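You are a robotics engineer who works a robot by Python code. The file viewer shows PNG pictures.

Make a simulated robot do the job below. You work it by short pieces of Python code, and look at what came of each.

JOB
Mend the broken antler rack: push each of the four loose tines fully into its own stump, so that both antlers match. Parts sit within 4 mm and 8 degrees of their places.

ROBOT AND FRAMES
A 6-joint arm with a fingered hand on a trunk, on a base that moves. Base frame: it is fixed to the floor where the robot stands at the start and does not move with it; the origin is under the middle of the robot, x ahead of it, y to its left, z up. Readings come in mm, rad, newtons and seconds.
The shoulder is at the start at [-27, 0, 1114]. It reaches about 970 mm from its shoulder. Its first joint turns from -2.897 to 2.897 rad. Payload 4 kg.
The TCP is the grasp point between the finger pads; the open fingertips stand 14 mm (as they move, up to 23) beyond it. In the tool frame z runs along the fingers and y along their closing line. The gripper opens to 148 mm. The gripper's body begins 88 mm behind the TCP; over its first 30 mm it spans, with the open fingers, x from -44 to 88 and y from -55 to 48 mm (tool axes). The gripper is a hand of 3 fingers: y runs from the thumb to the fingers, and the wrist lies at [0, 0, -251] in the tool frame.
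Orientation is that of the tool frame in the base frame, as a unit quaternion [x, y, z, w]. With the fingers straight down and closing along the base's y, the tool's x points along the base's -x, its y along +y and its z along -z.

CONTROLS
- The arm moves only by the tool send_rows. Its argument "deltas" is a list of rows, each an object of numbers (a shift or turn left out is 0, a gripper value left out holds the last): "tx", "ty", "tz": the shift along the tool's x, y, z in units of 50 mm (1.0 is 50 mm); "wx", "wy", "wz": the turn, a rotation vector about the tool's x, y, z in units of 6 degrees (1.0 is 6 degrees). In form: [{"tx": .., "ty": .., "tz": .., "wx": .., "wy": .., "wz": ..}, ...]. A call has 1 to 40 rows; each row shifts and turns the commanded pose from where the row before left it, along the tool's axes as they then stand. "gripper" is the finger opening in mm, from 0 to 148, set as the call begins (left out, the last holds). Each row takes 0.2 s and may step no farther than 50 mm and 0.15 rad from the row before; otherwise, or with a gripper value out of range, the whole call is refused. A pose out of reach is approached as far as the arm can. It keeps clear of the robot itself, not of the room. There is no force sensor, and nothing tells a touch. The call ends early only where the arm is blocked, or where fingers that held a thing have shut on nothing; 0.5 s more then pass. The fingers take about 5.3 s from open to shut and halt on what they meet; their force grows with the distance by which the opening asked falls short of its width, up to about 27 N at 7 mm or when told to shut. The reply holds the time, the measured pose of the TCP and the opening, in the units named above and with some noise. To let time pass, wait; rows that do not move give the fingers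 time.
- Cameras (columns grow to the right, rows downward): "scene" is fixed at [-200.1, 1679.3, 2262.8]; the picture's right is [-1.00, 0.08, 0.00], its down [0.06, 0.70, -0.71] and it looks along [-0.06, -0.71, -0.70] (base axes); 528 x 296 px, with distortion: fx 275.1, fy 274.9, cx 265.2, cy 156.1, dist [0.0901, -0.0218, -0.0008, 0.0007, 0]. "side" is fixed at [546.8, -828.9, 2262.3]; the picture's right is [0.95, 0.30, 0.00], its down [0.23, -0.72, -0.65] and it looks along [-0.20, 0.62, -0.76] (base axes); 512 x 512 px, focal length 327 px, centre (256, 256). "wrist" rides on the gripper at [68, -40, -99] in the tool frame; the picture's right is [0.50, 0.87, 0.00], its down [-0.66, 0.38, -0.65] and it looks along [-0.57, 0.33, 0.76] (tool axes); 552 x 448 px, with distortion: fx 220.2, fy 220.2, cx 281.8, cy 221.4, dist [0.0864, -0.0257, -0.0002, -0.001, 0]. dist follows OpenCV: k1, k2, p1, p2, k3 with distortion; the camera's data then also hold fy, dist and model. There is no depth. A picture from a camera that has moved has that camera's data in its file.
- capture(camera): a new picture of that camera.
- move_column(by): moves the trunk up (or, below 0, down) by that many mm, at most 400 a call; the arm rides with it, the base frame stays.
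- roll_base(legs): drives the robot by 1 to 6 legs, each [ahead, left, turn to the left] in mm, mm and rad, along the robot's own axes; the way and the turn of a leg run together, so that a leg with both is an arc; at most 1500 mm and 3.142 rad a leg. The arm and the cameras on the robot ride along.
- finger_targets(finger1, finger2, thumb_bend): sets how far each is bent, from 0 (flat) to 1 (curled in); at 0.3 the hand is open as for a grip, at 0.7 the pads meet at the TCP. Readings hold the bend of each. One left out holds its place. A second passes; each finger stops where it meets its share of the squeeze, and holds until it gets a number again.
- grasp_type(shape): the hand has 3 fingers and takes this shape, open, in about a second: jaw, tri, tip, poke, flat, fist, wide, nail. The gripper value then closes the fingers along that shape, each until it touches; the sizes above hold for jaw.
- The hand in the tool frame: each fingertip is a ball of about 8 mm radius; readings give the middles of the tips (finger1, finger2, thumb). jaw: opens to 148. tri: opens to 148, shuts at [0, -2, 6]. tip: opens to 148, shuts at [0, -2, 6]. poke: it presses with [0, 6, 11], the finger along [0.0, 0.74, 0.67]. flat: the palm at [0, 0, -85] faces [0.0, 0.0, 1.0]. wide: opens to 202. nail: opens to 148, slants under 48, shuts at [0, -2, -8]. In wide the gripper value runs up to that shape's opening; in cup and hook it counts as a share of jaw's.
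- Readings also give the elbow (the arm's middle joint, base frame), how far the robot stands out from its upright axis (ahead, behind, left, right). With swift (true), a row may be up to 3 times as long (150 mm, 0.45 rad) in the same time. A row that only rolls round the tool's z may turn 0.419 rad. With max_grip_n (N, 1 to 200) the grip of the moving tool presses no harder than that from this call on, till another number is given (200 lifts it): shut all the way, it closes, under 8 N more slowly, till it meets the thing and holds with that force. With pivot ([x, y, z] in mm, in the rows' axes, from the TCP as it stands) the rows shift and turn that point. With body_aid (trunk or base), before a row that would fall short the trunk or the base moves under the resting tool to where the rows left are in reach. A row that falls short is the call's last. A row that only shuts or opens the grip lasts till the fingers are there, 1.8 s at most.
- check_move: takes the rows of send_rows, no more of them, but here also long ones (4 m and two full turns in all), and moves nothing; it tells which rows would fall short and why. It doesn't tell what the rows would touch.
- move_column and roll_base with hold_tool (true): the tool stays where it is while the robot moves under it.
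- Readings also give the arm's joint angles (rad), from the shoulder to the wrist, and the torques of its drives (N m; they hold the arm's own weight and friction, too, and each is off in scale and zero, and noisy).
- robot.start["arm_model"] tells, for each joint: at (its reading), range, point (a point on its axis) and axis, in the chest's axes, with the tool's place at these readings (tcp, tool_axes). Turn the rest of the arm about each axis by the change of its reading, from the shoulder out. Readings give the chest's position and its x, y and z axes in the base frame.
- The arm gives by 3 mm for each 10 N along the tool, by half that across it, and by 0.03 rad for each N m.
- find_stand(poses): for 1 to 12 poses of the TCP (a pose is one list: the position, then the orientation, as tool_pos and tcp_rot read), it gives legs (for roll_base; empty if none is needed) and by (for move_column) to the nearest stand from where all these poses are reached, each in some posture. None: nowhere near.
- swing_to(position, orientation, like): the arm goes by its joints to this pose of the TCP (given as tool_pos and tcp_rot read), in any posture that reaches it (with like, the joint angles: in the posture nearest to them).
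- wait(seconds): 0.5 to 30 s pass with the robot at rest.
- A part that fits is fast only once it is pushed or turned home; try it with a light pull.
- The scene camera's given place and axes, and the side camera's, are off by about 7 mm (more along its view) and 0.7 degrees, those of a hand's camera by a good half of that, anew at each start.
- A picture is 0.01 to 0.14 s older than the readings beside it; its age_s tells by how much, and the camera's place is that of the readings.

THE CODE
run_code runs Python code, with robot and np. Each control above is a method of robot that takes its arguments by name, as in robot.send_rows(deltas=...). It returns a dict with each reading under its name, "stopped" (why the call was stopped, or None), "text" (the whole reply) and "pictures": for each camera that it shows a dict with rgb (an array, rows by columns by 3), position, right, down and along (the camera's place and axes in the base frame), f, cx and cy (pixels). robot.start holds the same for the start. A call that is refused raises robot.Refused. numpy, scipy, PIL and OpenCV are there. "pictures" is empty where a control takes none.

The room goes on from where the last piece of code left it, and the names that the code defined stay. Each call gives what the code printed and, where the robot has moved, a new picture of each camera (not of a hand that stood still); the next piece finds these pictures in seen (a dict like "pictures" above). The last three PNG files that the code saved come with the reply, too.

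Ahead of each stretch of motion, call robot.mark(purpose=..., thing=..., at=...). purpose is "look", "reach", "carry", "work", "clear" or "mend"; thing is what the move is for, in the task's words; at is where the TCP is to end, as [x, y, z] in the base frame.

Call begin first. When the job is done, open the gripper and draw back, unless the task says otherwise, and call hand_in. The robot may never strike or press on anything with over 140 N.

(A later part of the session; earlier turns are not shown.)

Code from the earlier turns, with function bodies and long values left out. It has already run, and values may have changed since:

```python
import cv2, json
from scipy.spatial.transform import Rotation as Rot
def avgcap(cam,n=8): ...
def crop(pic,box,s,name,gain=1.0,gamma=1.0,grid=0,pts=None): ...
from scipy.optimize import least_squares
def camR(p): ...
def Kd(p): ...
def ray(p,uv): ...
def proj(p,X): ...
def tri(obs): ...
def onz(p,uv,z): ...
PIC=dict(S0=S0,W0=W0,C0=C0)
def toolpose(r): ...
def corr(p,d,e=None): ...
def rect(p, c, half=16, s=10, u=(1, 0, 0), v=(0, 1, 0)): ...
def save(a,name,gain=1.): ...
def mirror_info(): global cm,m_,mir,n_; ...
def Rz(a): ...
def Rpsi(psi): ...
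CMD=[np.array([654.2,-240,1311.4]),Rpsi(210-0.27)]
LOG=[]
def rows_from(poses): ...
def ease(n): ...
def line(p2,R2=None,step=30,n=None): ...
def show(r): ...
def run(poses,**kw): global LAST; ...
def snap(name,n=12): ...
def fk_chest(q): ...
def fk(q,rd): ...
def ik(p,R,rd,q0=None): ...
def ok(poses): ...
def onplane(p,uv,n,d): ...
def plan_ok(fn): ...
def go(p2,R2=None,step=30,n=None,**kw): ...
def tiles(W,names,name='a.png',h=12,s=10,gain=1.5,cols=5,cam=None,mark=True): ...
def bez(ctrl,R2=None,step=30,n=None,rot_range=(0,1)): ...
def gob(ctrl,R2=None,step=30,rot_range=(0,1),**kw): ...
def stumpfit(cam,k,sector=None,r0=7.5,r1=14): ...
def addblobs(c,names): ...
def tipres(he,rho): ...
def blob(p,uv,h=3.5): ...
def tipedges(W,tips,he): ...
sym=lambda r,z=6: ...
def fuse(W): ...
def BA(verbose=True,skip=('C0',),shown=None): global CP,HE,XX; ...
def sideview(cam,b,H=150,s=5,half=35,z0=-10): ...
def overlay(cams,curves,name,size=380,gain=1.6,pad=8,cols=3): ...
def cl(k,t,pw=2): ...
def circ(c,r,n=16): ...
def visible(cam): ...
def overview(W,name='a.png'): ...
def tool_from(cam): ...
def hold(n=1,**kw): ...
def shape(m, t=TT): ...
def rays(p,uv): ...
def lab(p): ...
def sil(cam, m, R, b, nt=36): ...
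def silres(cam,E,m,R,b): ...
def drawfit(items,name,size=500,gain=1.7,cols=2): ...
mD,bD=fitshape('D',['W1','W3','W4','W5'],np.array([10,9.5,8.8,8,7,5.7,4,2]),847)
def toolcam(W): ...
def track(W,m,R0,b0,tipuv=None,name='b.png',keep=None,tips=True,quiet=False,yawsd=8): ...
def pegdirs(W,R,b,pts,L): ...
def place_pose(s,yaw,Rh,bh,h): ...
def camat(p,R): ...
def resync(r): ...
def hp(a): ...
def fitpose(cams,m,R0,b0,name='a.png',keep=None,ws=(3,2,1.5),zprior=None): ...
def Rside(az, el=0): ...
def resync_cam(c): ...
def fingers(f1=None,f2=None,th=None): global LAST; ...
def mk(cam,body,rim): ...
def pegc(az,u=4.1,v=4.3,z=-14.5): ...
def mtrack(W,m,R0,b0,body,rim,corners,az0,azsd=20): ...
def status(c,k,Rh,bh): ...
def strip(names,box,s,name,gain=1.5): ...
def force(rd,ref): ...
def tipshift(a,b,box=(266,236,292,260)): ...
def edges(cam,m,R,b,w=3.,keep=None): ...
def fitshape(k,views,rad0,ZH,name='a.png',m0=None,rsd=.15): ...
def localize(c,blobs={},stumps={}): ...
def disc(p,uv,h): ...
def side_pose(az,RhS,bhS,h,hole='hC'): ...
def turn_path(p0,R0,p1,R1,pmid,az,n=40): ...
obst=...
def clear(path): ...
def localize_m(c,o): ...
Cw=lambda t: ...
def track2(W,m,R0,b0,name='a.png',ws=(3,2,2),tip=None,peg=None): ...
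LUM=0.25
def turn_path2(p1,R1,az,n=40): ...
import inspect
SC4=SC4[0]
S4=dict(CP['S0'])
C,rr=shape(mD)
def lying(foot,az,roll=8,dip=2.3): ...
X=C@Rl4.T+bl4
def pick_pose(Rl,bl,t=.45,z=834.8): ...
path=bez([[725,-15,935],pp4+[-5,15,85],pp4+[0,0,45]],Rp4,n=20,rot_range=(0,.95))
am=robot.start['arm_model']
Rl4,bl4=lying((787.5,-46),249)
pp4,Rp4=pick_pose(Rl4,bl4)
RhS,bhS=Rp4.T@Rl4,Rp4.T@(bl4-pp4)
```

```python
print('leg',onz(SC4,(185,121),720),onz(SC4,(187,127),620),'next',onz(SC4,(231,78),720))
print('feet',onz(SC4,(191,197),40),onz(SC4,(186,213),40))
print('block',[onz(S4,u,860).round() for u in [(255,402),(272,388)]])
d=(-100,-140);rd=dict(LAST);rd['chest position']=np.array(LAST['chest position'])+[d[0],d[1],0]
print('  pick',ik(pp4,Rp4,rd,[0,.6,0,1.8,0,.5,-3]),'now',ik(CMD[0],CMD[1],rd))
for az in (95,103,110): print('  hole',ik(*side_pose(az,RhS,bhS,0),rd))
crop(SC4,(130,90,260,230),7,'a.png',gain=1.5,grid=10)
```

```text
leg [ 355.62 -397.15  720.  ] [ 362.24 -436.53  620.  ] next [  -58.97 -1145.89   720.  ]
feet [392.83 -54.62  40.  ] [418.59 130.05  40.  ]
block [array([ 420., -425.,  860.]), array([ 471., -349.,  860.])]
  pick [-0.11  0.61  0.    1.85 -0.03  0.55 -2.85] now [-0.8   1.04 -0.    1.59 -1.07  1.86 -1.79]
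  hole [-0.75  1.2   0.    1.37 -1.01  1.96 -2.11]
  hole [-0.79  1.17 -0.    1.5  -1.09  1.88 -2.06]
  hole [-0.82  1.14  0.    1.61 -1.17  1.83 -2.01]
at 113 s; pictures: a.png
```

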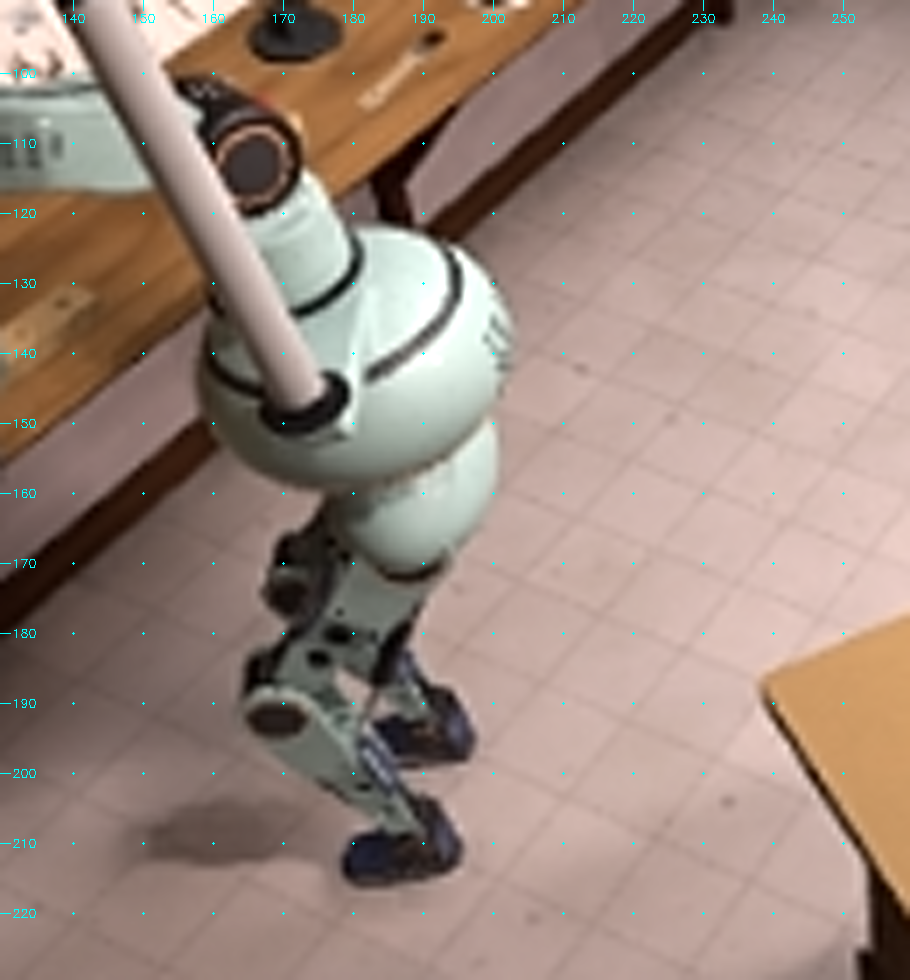

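```python
robot.mark(purpose="mend",thing="dropped loose tine on the bench",at=[float(v) for v in (pp4+[0,0,45]).round(0)])
r=robot.roll_base(legs=[[-100,-140,0]],hold_tool=True);LAST=r;print(r['text'])
resync(r);print(CMD)
path=bez([[730,-10,935],pp4+[5,25,85],pp4+[0,0,45]],Rp4,n=20,rot_range=(0,1))
print(ok(path),clear(path))
```

```text
time_s: 117.0
tool_pos: [689.9, -0.6, 933.3]
tcp_rot: [0.537, -0.462, 0.568, 0.418]
opening: 19.8
shape: jaw
bend: [0.64, 0.64, 0.65]
fingertips: [[16.1, 9.2, 6.0], [-16.1, 10.0, 5.9], [0.0, -17.3, 6.2]]
joint angles: [-0.796, 1.04, 0.0, 1.597, -1.075, 1.859, -1.794]
joint torques: [-1.9, -21.5, 0.06, -3.15, -0.41, 0.74, 0.0]
elbow: [536.9, 98.3, 1235.1]
trunk travel left (down, up): [-265.0, 52.0]
robot x, y, heading: [299.9, -141.0, -0.003]
stands out: [441.0, 285.0, 441.0, 260.0]
chest position: [245.5, -141.5, 1118.5]
chest axes: [[0.9898, -0.0039, -0.1423], [0.0039, 1.0, -0.0003], [0.1423, -0.0003, 0.9898]]
[array([690.23,  -0.13, 933.15]), array([[-0.07, -0.97,  0.22],
       [-0.02, -0.22, -0.97],
       [ 1.  , -0.08, -0.  ]])]
every row is in reach [91, 87, 81, 76, 74, 71, 65, 61, 55, 48, 43, 40, 41, 44, 50, 52, 43, 32, 25, 22]
at 117 s; pictures: scene, wrist, side
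```

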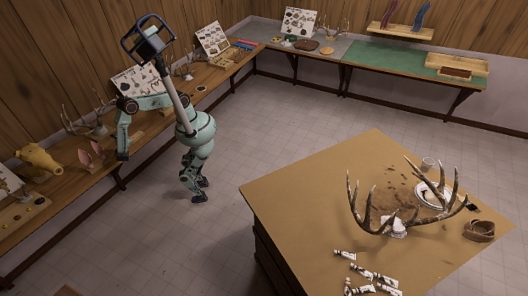

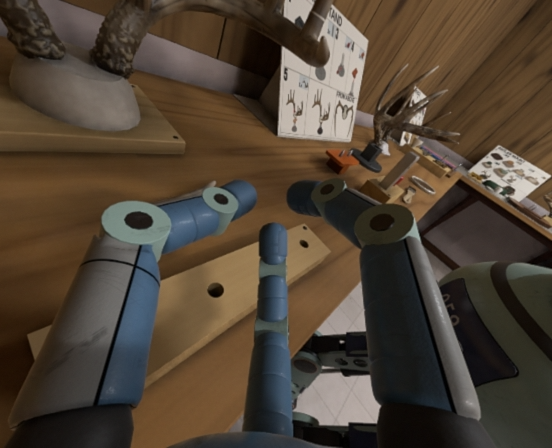

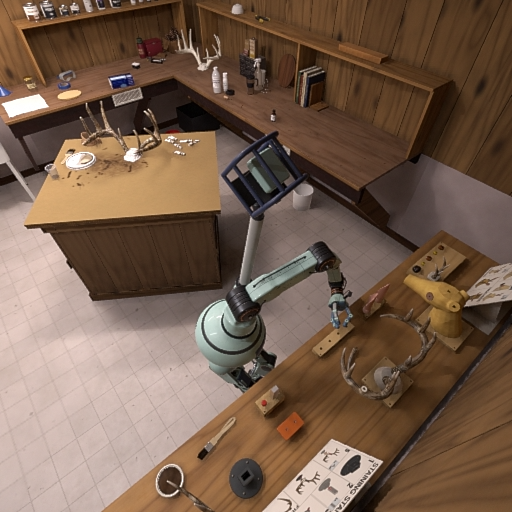

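```python
robot.mark(purpose="mend",thing="dropped loose tine on the bench",at=[float(v) for v in (pp4+[3,3,45]).round(0)])
path=plan_ok(lambda i:bez([[725,-10,930],pp4+[5,25,80],pp4+[3,3,45]],Rp4,n=19+i))
print(clear(path))
r=run(path,gripper=50)
W=snap('W59');fuse(W)
crop(W,(130,40,430,340),3,'a.png',gain=1.7,grid=20,pts=sil(W,mD,Rl4,bl4)[0][::2])
```

```text
[90, 87, 81, 77, 74, 71, 66, 62, 54, 47, 42, 41, 42, 47, 54, 47, 36, 29, 26]
stopped None t 121.3 pos [771.4 -87.7 879. ] err [ 0.16 -1.45 -0.8 ] roterr [-0.25 -0.06  0.21] open 49.1
 tips [[27.3, 15.8, 6.0], [-29.0, 16.9, 6.1], [-0.5, -32.3, 6.6]] bend [0.57, 0.56, 0.57]
 q [-0.117, 0.527, 0.0, 1.829, -0.033, 0.641, -2.841] tau [0.18, -19.4, -0.27, -4.75, -0.03, -0.36, -0.01] chest [245.4, -141.8, 1118.5]
at 121 s; pictures: scene, wrist, side, a.png
```

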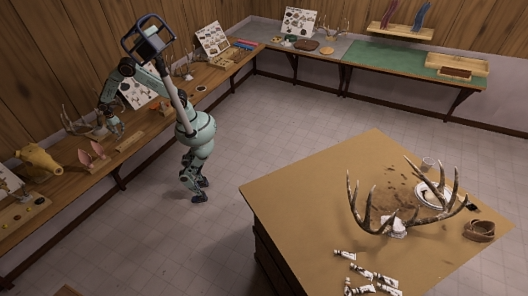

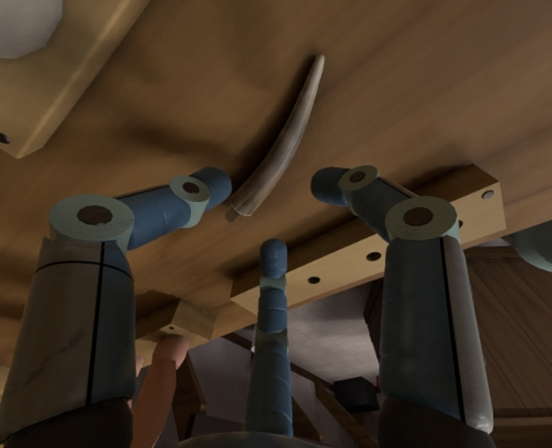

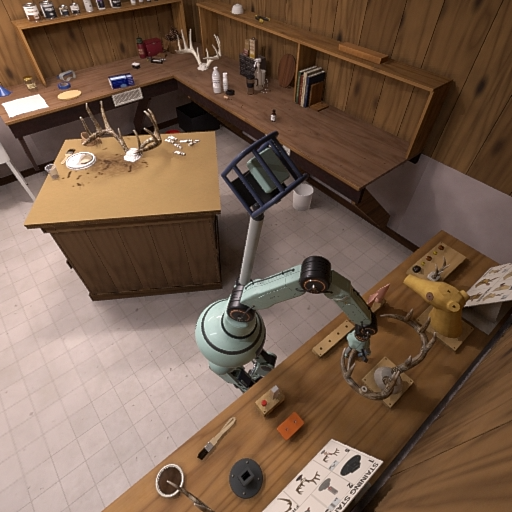

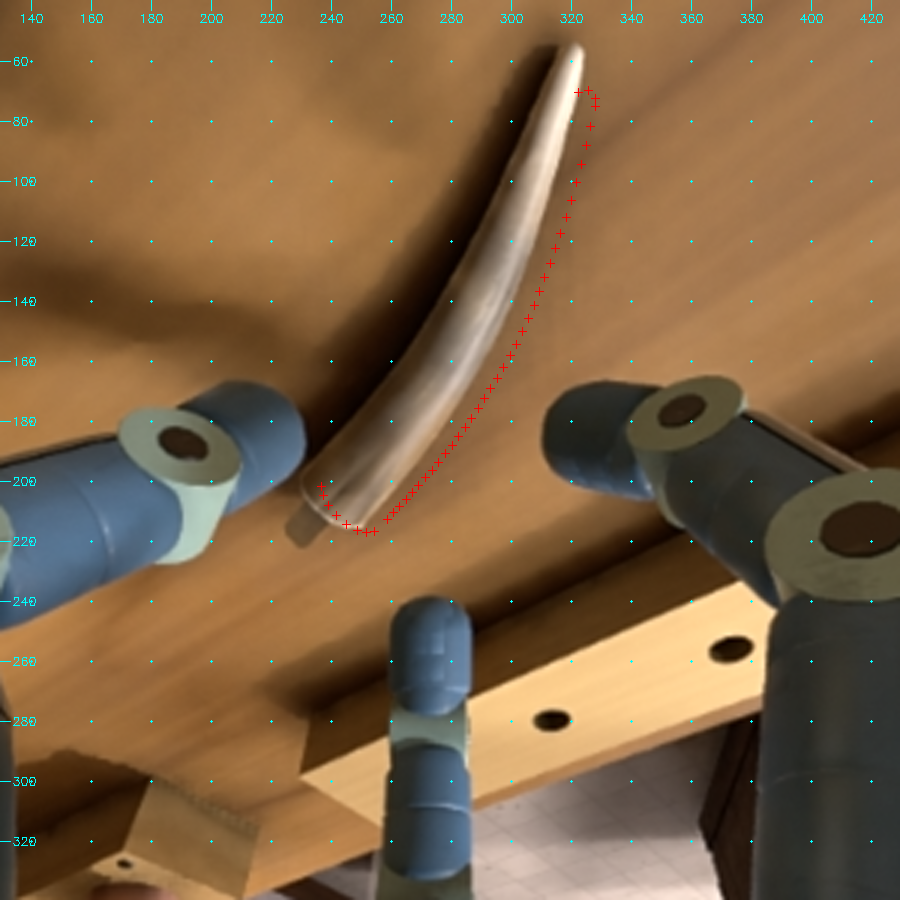

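```python
print(LUM)
Wc=corr(W) if len(inspect.signature(corr).parameters)==1 else None
print({k:proj(W,XX[k])[0].round(1) for k in XX})
```

```text
0.25
{'e1': array([5.39e+08, 3.52e+08]), 'e2': array([ 39.5, 541. ]), 'h1': array([492.3, 190.3]), 'h2': array([266. , 308.4]), 'p1': array([ 187.4, -118.2]), 'p2': array([ 22.1, 136. ]), 'p3': array([2165. , 1285.6]), 'p4': array([3458381.6, 6210807.8]), 'p5': array([179.4, 322.8]), 'p9': array([ 93.5, 329.1]), 's1': array([613.3, 456.7]), 's2': array([352.4, 383.3]), 's3': array([199. , 347.4]), 's4': array([ 43.2, 293.4]), 't1': array([-4112.1,   641.2]), 't2': array([635.8,  25.2]), 't3': array([-18166.2,  12843.6]), 't4': array([ 7.94e+08, -7.13e+08]), 'p6': array([375.1, 225.7]), 'hD': array([272. , 294.7]), 'xC': array([319. , 322.7]), 'xD': array([294.8, 435.1]), 'xA': array([597.5, 477.8]), 'hC': array([319.6, 275.3]), 'hA': array([457.5, 221.2]), 'xB': array([444.3, 333.9])}
at 121 s; pictures: none, as the robot has not moved
```

```python
Wc=corr(W,HE)
print({k:proj(Wc,XX[k])[0].round(1) for k in ('hC','h1','p5','p2')},proj(Wc,np.array([666.2,-51.7,845.8])))
o={'hC':blob(W,(313.5,279.6),8),'p5':blob(W,(171,327.5),4)}
print(o,blob(W,(373,256),9))
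crop(W,(0,100,552,350),2,'b.png',gain=1.7,grid=20,pts=[proj(Wc,XX[k])[0] for k in ('hC','h1','p5','p2')])
print(onz(Wc,(321,58),823.5),onz(Wc,(242,205),830.8))
```

```text
{'hC': array([313.8, 279.6]), 'h1': array([488. , 194.5]), 'p5': array([171.2, 327.6]), 'p2': array([  1.1, 137.4])} [[373.61 255.87]]
{'hC': (np.float64(313.5793882992737), np.float64(279.90008231042697)), 'p5': (np.float64(170.91951752311573), np.float64(327.65791689361487))} (np.float64(373.28614979165525), np.float64(256.0124539937314))
[ 769.89 -157.48  823.5 ] [786.34 -52.77 830.8 ]
at 121 s; pictures: b.png
```

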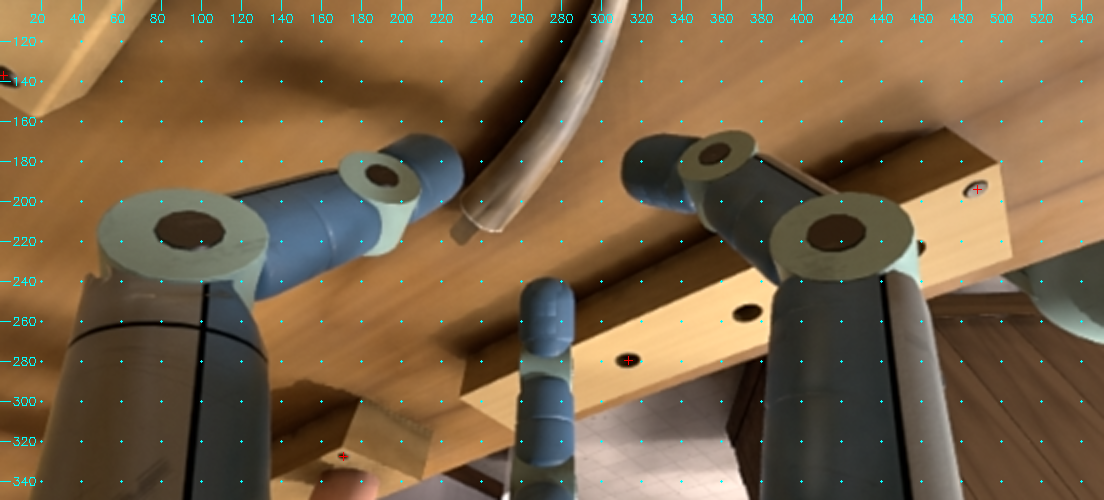

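```python
XX['hB']=np.array([666.2,-51.7,845.8]);o['hB']=(373.29,256.01)
cam=localize_m('W59',o);resync_cam('W59')
Rl4,bl4=lying((786.3,-52.8),250)
def fitlying(cam,R0,b0,name='a.png',keep=None):
    def pose(x):
        return Rot.from_rotvec(np.radians(x[3:6])).as_matrix()@R0,b0+x[:3]
    def low(x):
        R,b=pose(x);h=(C@R.T+b)[:,2]-rr-820.8;return np.array([h[0],h[100:].min()])
    x=np.zeros(6)
    for w in (3,2,1.5):
        E=edges(cam,mD,*pose(x),w,keep)
        s=least_squares(lambda x:np.r_[silres(cam,E,mD,*pose(x))/.3,low(x)/.1,x/np.array([3,3,1,10,10,10])],x,loss='soft_l1');x=s.x
    print(x,np.sqrt(np.diag(np.linalg.inv(s.jac.T@s.jac))));drawfit([(cam,E,mD,*pose(x))],name,size=900,gain=2);return pose(x)
Rl4,bl4=fitlying(cam,Rl4,bl4)
X=C@Rl4.T+bl4;print(Rl4,np.c_[X,X[:,2]-rr][[0,60,108,150,180,-1]])
pp4,Rp4=pick_pose(Rl4,bl4);print(pp4,Rp4,CMD)
```

```text
[-0.15 -0.18 -0.08] [-0.14 -0.72  0.13  0.33  0.13  0.31]
cmd err [ 0.46 -1.42 -0.21] [-0.22 -0.13  0.1 ]
[ 1.49  0.37  0.54 -0.58 -2.45 -0.64] [0.12 0.26 0.47 1.99 6.71 0.31]
[[-0.93 -0.07 -0.35]
 [ 0.35  0.08 -0.94]
 [ 0.1  -0.99 -0.05]] [[ 787.79  -52.43  831.34  821.38]
 [ 778.96  -76.86  830.13  821.06]
 [ 773.45  -96.97  828.97  821.05]
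 [ 770.53 -115.28  827.76  820.98]
 [ 769.67 -128.81  826.83  821.41]
 [ 770.7  -156.45  825.14  822.9 ]]
pick [ 3.22  4.7  20.76] [-0. -0. -0.]
[768.9  -95.82 834.8 ] [[-0.15 -0.99  0.  ]
 [-0.99  0.15  0.  ]
 [ 0.    0.   -1.  ]] [array([771.71, -87.67, 879.59]), array([[-0.16, -0.99,  0.  ],
       [-0.99,  0.16, -0.  ],
       [ 0.  , -0.  , -1.  ]])]
at 121 s; pictures: a.png
```

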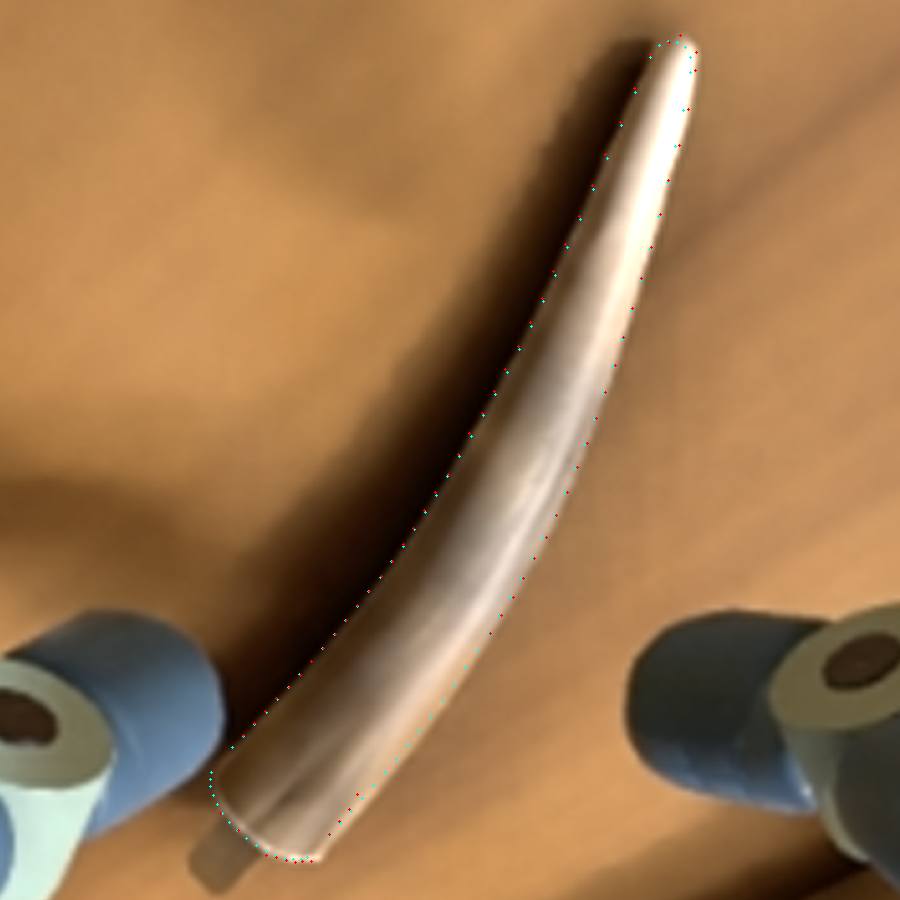

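```python
pp4[2]=834.6
robot.mark(purpose="mend",thing="dropped loose tine on the bench",at=[float(v) for v in pp4.round(0)])
r0=gob([pp4+[0,0,25],pp4],Rp4,step=14)
W=snap('W60');fuse(W)
Wc=corr(W,HE);print({k:proj(Wc,XX[k])[0].round(1) for k in ('hC','hB','h1','p5','p2')})
p,R=tool_from(Wc);print(p-pp4)
Rl5,bl5=fitlying(Wc,Rl4,bl4,keep=lambda p,k:True)
ft=np.array(LAST['fingertips'])@R.T+p;X=C@Rl5.T+bl5
print('gaps',(np.linalg.norm(X[None]-ft[:,None],axis=2)-rr).min(1)-8,ft[:,2])
```

```text
stopped None t 122.8 pos [768.5 -96.2 834.8] err [-0.4  -0.38  0.2 ] roterr [ 0.07 -0.09 -0.05] open 49.1
 tips [[28.9, 16.2, 5.6], [-29.0, 16.9, 6.1], [-0.5, -32.3, 6.6]] bend [0.57, 0.56, 0.57]
 q [-0.099, 0.611, 0.0, 1.841, -0.023, 0.546, -2.873] tau [-0.78, -18.58, -0.21, -4.57, 0.03, -0.25, -0.04] chest [245.3, -142.0, 1118.5]
{'hC': array([311.2, 329.6]), 'hB': array([382.1, 308.9]), 'h1': array([527.9, 253.2]), 'p5': array([148.1, 374.9]), 'p2': array([-88.5, 188.7])}
[-0.49  0.25  0.46]
[-0.6  -1.82  0.5   6.29 30.3   2.47] [0.11 0.24 0.23 0.34 2.43 0.17]
gaps [8.53 9.23 9.76] [829.41 828.99 828.49]
at 123 s; pictures: scene, wrist, side, a.png
```

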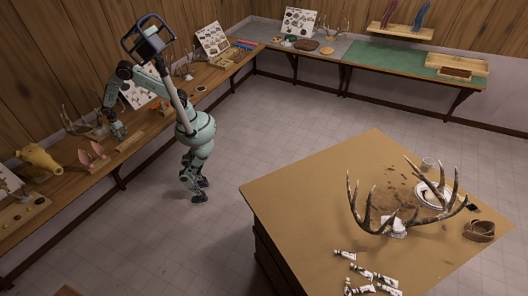

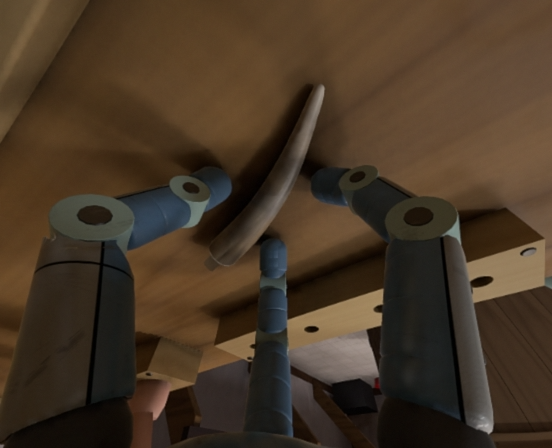

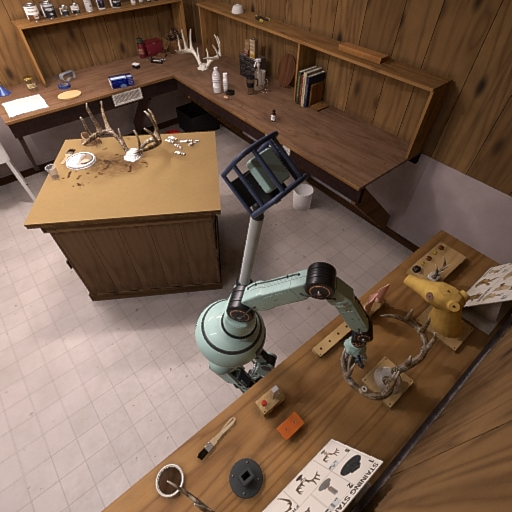

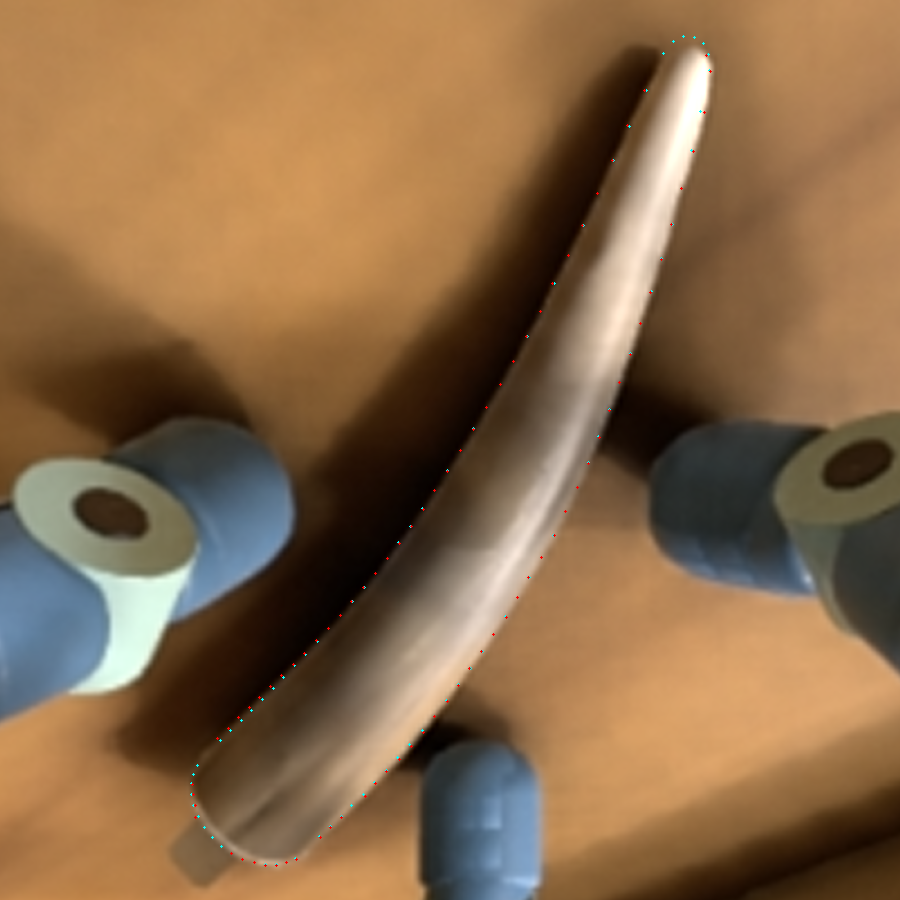

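```python
cam2=localize_m('W60',{'hC':blob(W,(311.2,329.4),9),'p5':blob(W,(148.1,374.9),4)})
Rl5,bl5=fitpose([CP['W59'],cam2],mD,Rl4,bl4,name='b.png')
X=C@Rl5.T+bl5;print(Rl5,np.c_[X,X[:,2]-rr][[0,60,108,150,180,-1]])
p,R=tool_from(cam2);print(p-pp4);RhS,bhS=R.T@Rl5,R.T@(bl5-p);print(RhS,bhS)
r=hold(1,gripper=0,max_grip_n=6)
W=snap('W61')
RhS2,bhS2=track2(W,mD,RhS,bhS)
```

```text
[-0.2   0.46  0.2 ] [-0.39 -0.31  0.5   0.71]
[-0.06 -0.98  1.38 -1.57 -1.52  0.43] [0.12 0.13 0.2  1.26 3.64 0.11]
[[-0.94 -0.05 -0.34]
 [ 0.34  0.05 -0.94]
 [ 0.06 -1.   -0.03]] [[ 787.73  -53.41  832.72  822.75]
 [ 779.11  -77.93  831.95  822.88]
 [ 773.77  -98.12  831.19  823.28]
 [ 771.02 -116.47  830.41  823.63]
 [ 770.28 -130.03  829.84  824.42]
 [ 771.55 -157.7   828.94  826.69]]
[-0.71  0.79  0.74]
[[-0.19 -0.04  0.98]
 [ 0.98  0.06  0.19]
 [-0.06  1.    0.03]] [-44.11 -12.94   2.74]
stopped None t 124.5 pos [768.6 -95.9 834.4] err [-0.3  -0.08 -0.2 ] roterr [ 0.15 -0.17 -0.05] open 21.6
 tips [[11.8, 8.5, 4.8], [-11.8, 8.8, 4.3], [-0.1, -20.0, 6.0]] bend [0.67, 0.67, 0.64]
 q [-0.099, 0.611, 0.0, 1.843, -0.023, 0.545, -2.873] tau [-0.44, -19.24, -0.07, -4.3, -0.11, -0.2, 0.0] chest [245.3, -141.9, 1118.5]
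change [ 0.71  0.39 -1.08 10.34  2.75 -0.13] sd [0.22 0.21 0.71 3.2  1.16 0.34] fing [6.59 6.85 6.32] 
 foot [-43.46 -12.28   2.66] axis [0.98 0.19 0.01] rel [array([ -0.08, -13.93,  -1.78]), array([  1.68, -15.44,  -1.26]), array([-0.91, 14.18, -2.93])]
at 124 s; pictures: scene, wrist, side, b.png, a.png
```

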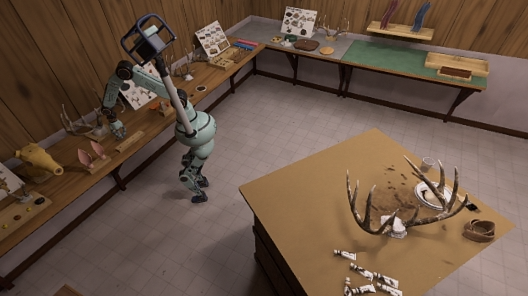

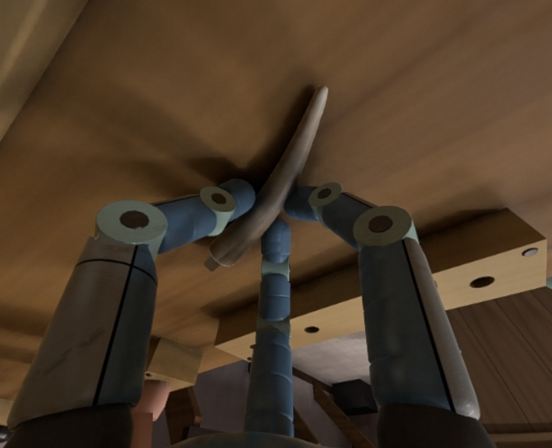

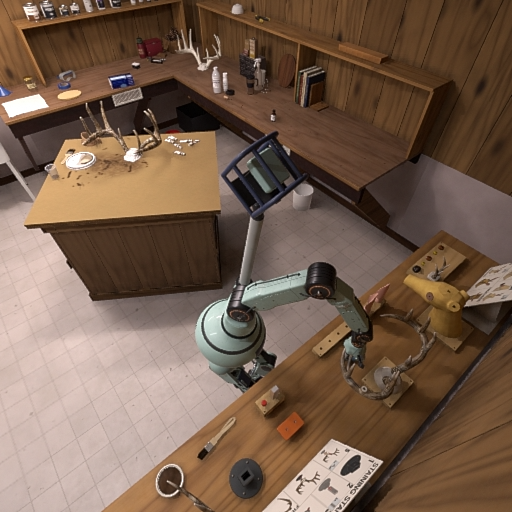

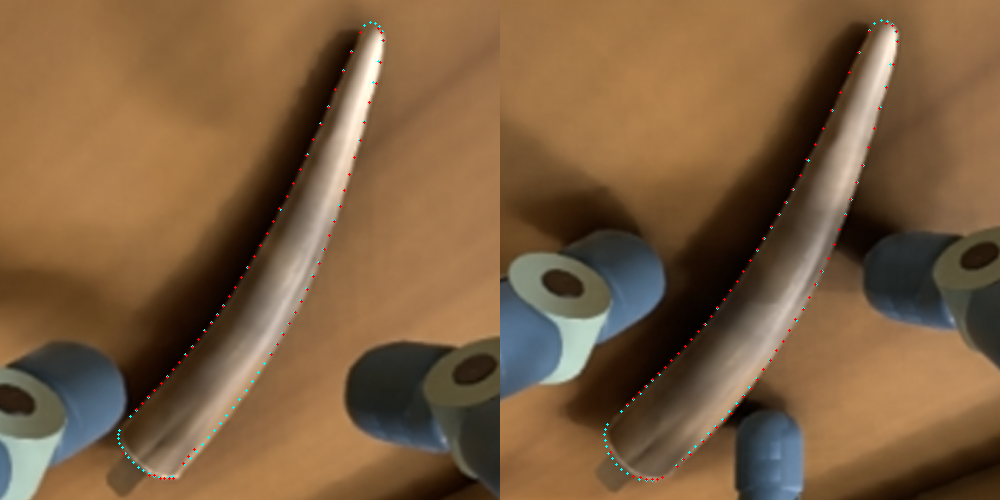

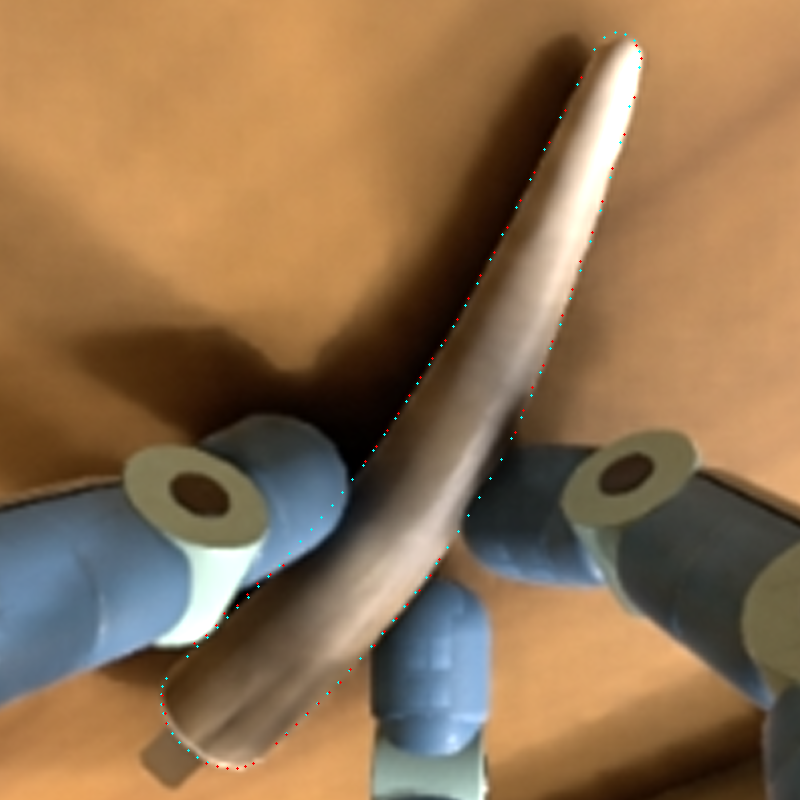

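```python
robot.mark(purpose="mend",thing="dropped loose tine, lifted off the bench",at=[float(v) for v in (CMD[0]+[0,0,16]).round(0)])
r=run([(CMD[0]+[0,0,h],CMD[1].copy()) for h in (3,9,16)])
W=snap('W62',6)
def patchshift(A,B,c,h=9):
    a=np.asarray(A['rgb']).mean(2).astype(np.float32);b=np.asarray(B['rgb']).mean(2).astype(np.float32)
    t=cv2.resize(a[c[1]-h:c[1]+h,c[0]-h:c[0]+h],None,fx=8,fy=8,interpolation=cv2.INTER_CUBIC);s=cv2.resize(b[c[1]-h-12:c[1]+h+12,c[0]-h-12:c[0]+h+12],None,fx=8,fy=8,interpolation=cv2.INTER_CUBIC)
    m=cv2.matchTemplate(s,t,cv2.TM_CCOEFF_NORMED);_,v,_,l=cv2.minMaxLoc(m);return np.array(l)/8-12,round(v,2)
W2=snap('W63',6);rr_=robot.capture(camera='wrist');print(rr_.get('time_s'),rr_.get('opening'),rr_.get('fingertips'))
print(patchshift(PIC['W61'],W,(323,92)),patchshift(W,W2,(323,92)),patchshift(W,W2,(218,258),14))
RhS3,bhS3=track2(W2,mD,RhS2,bhS2)
```

```text
stopped None t 125.5 pos [767.3 -96.4 850.1] err [-1.6  -0.58 -0.5 ] roterr [ 0.15 -0.17 -0.05] open 19.2
 tips [[12.9, 8.4, 4.7], [-12.0, 8.0, 5.4], [-0.2, -19.8, 6.3]] bend [0.67, 0.67, 0.64]
 q [-0.099, 0.579, 0.0, 1.845, -0.023, 0.574, -2.873] tau [-0.18, -19.87, -0.04, -5.14, -0.07, -0.17, -0.05] chest [245.3, -141.9, 1118.5]
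None None None
(array([-1.12, -0.62]), 0.97) (array([0., 0.]), 1.0) (array([0., 0.]), 1.0)
change [-1.    0.1   3.33 -1.82 -2.87  1.18] sd [0.2  0.25 0.85 2.99 1.44 0.28] fing [6.36 6.14 5.96] 
 foot [-44.24 -13.18   3.9 ] axis [0.98 0.21 0.06] rel [array([  0.01, -13.53,   2.16]), array([  1.78, -14.71,   0.4 ]), array([-1.37, 14.04, -0.07])]
at 125 s; pictures: scene, wrist, side, a.png
```

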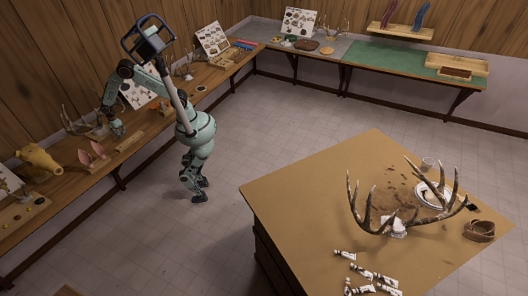

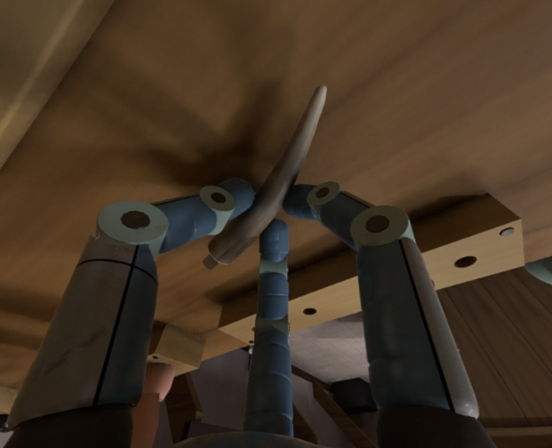

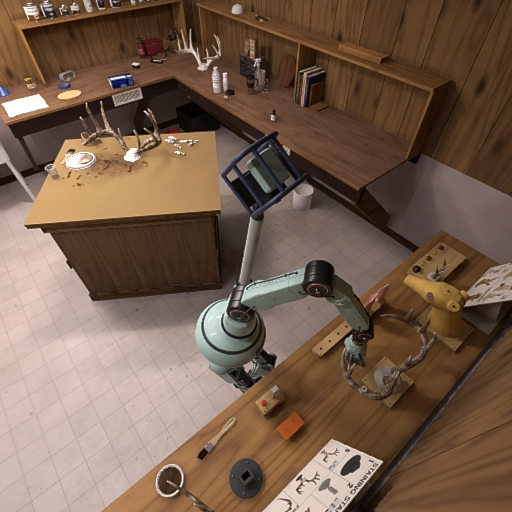

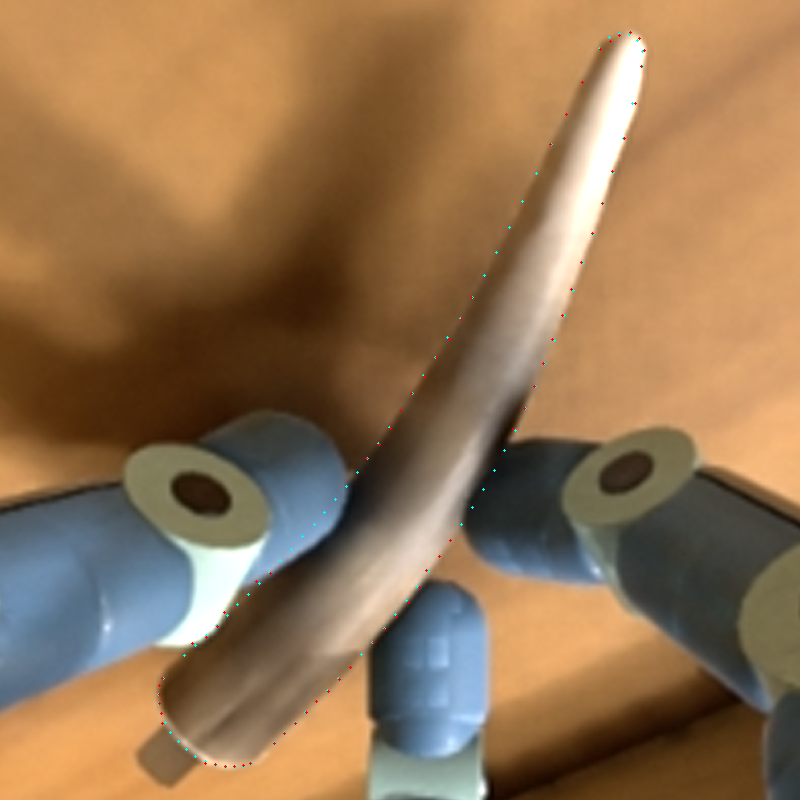

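```python
r=robot.wait(seconds=2);LAST=r;print(r['opening'],r['fingertips'],r['bend'])
W=snap('W64',8)
print(patchshift(PIC['W63'],W,(323,92)),patchshift(PIC['W63'],W,(218,258),14))
Rm=Rot.from_matrix([RhS2,RhS3,Rp4.T@Rl4]).mean().as_matrix();bm=(bhS2+2*bhS3)/3
p1,R1=side_pose(103,Rm,bm,38);print(p1,R1)
path=bez([CMD[0]+[3,8,45],[745,-35,935],p1+[5,-3,12],p1],R1,n=24)
print(ok(path),clear(path))
for p,R in path[::2]: print(p.round(),(p+R@(bm-16*Rm[:,2])).round(),(p+R@np.array([-56,33,-45])).round(),(p+R@np.array([0,0,-251])).round())
```

```text
19.2 [[12.9, 8.4, 4.7], [-12.0, 8.0, 5.4], [-0.2, -19.8, 6.3]] [0.67, 0.67, 0.64]
(array([0., 0.]), 1.0) (array([0., 0.]), 1.0)
[693.84   3.02 929.36] [[ 0.19 -0.96  0.23]
 [ 0.08 -0.22 -0.97]
 [ 0.98  0.2   0.04]]
every row is in reach [26, 33, 38, 45, 53, 49, 44, 41, 41, 40, 41, 44, 45, 45, 44, 46, 51, 59, 68, 76, 77, 76, 75, 74]
[769. -95. 853.] [794. -39. 849.] [745. -34. 897.] [ 769.  -89. 1104.]
[769. -92. 865.] [791. -35. 853.] [743. -26. 901.] [ 770.  -55. 1113.]
[766. -85. 878.] [787. -30. 858.] [738. -16. 904.] [ 768.  -12. 1118.]
[762. -76. 890.] [780. -24. 862.] [731.  -6. 906.] [ 762.   31. 1117.]
[757. -67. 900.] [773. -19. 865.] [723.   4. 906.] [ 754.   73. 1109.]
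[751. -57. 909.] [764. -14. 867.] [714.  13. 905.] [ 743.  112. 1095.]
[743. -47. 917.] [754. -10. 869.] [703.  20. 903.] [ 730.  147. 1076.]
[735. -36. 924.] [744.  -7. 870.] [692.  26. 901.] [ 714.  178. 1053.]
[726. -26. 929.] [733.  -4. 872.] [680.  31. 898.] [ 697.  204. 1025.]
[715. -15. 933.] [722.  -2. 873.] [667.  34. 894.] [678. 225. 994.]
[704.  -5. 934.] [710.  -1. 873.] [654.  36. 889.] [657. 240. 960.]
[695.   2. 931.] [700.  -1. 870.] [643.  36. 882.] [639. 247. 927.]
at 127 s; pictures: scene, wrist, side
```

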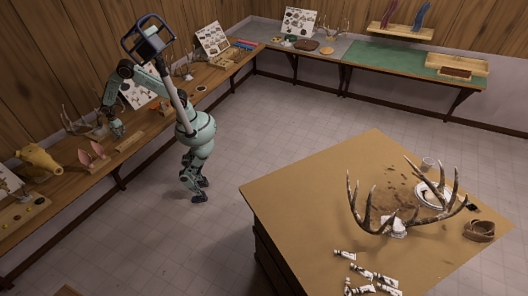

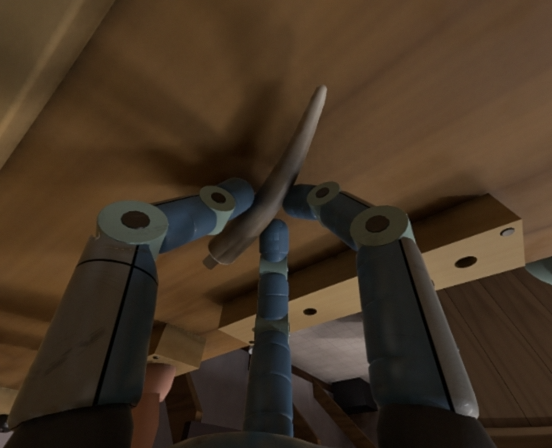

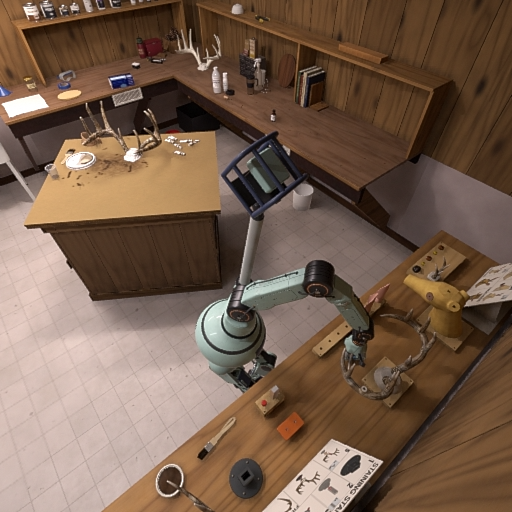

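```python
robot.mark(purpose="mend",thing="dropped loose tine, to be stood in the holder for a top grip",at=[float(v) for v in p1.round(0)])
r=run(path)
W=snap('W65');fuse(W)
print(patchshift(PIC['W64'],W,(323,92)),patchshift(PIC['W64'],W,(218,258),14))
Wc=corr(W,HE)
crop(W,(130,60,400,330),3,'a.png',gain=1.5,grid=20,pts=[proj(Wc,XX[k])[0] for k in ('hC','hB','hA','h1')]+list(sil(toolcam(W),mD,RhS3,bhS3)[0][::3]))
```

```text
stopped None t 132.5 pos [693.4   5.2 930. ] err [-0.44  2.18  0.64] roterr [ 0.32  0.25 -0.17] open 18.7
 tips [[12.9, 8.4, 4.7], [-12.6, 7.5, 4.5], [-0.2, -19.8, 6.3]] bend [0.67, 0.67, 0.64]
 q [-0.796, 1.079, 0.0, 1.553, -1.089, 1.897, -2.086] tau [-2.01, -22.32, -0.11, -3.27, -0.41, 0.9, 0.08] chest [245.4, -141.7, 1118.5]
(array([10.5 ,  8.25]), 0.45) (array([-0.38,  1.  ]), 0.82)
at 133 s; pictures: scene, wrist, side, a.png
```

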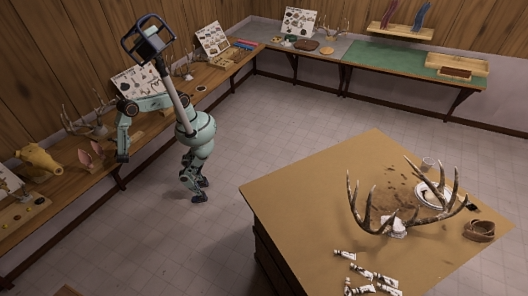

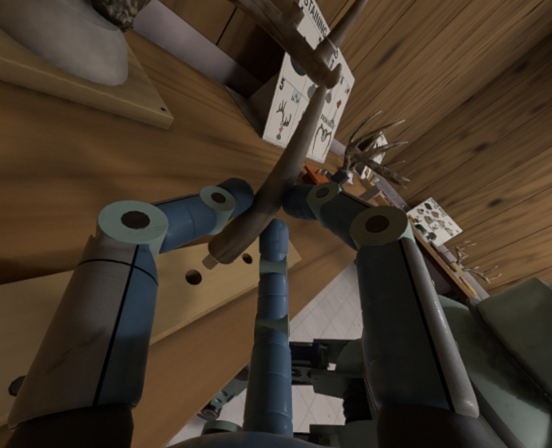

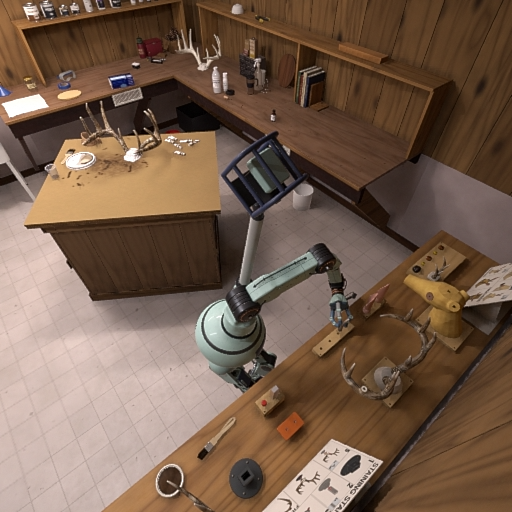

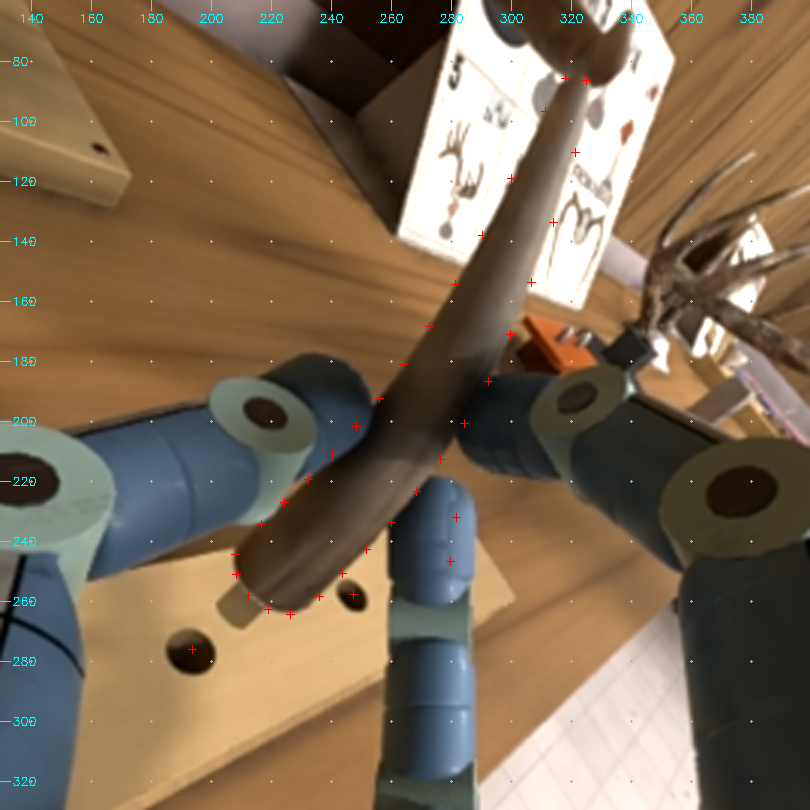

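```python
print({k:proj(Wc,XX[k])[0].round(1) for k in ('hC','hB','hD','p1','p2')})
o={'hC':blob(W,(193,277),12),'hB':blob(W,(247,258.3),7.5)}
cam=localize_m('W65',o);resync_cam('W65')
RhS4,bhS4=track2(W,mD,Rm,bm,name='b.png')
T=toolcam(W)
for R_,b_ in ((RhS2,bhS2),(RhS3,bhS3),(RhS4,bhS4),(Rm,bm)):
    status('W65','hC',R_,b_);print(b_-16*R_[:,2],proj(T,b_-16*R_[:,2]))
crop(W,(175,225,255,295),12,'a.png',gain=1.7,grid=10,pts=[proj(T,bhS4-h*RhS4[:,2])[0] for h in (0,14,16)])
```

```text
{'hC': array([193.8, 276.1]), 'hB': array([247.2, 257.7]), 'hD': array([ 85.2, 313.4]), 'p1': array([163.7, 109.2]), 'p2': array([-47.8,  33.6])}
[-0.07 -1.25  0.15] [ 0.95 -1.09 -1.1   1.09]
cmd err [-0.4   1.21  0.53] [ 0.26  0.27 -0.19]
change [-0.8   0.15  1.14  0.99 -0.1   0.7 ] sd [0.24 0.22 0.74 3.12 1.37 0.26] fing [6.4  5.76 5.98] 
 foot [-44.68 -13.26   4.42] axis [0.98 0.21 0.04] rel [array([  0.03, -13.56,   2.1 ]), array([  1.95, -14.25,   1.41]), array([-1.36, 14.04, -0.03])]
foot rel [-1.29  2.12 39.09] peg end rel [-1.48  1.73 21.59] axis [0.01 0.02 1.  ] yaw -159.8761115280441
[-59.17 -15.3    2.45] [[210.32 264.28]]
foot rel [-0.31  1.05 38.18] peg end rel [-0.28  1.47 20.69] axis [-0.   -0.02  1.  ] yaw -162.19145023915837
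[-59.85 -16.54   3.  ] [[208.41 263.62]]
foot rel [-0.2   0.53 37.75] peg end rel [-0.11  0.74 20.25] axis [-0.01 -0.01  1.  ] yaw -163.8632744472271
[-60.3  -16.64   3.72] [[208.32 263.11]]
foot rel [-0.64  1.4  38.48] peg end rel [-0.72  1.48 20.98] axis [ 0. -0.  1.] yaw -164.83358725945487
[-59.64 -16.08   2.87] [[209.13 263.81]]
at 133 s; pictures: b.png, a.png
```

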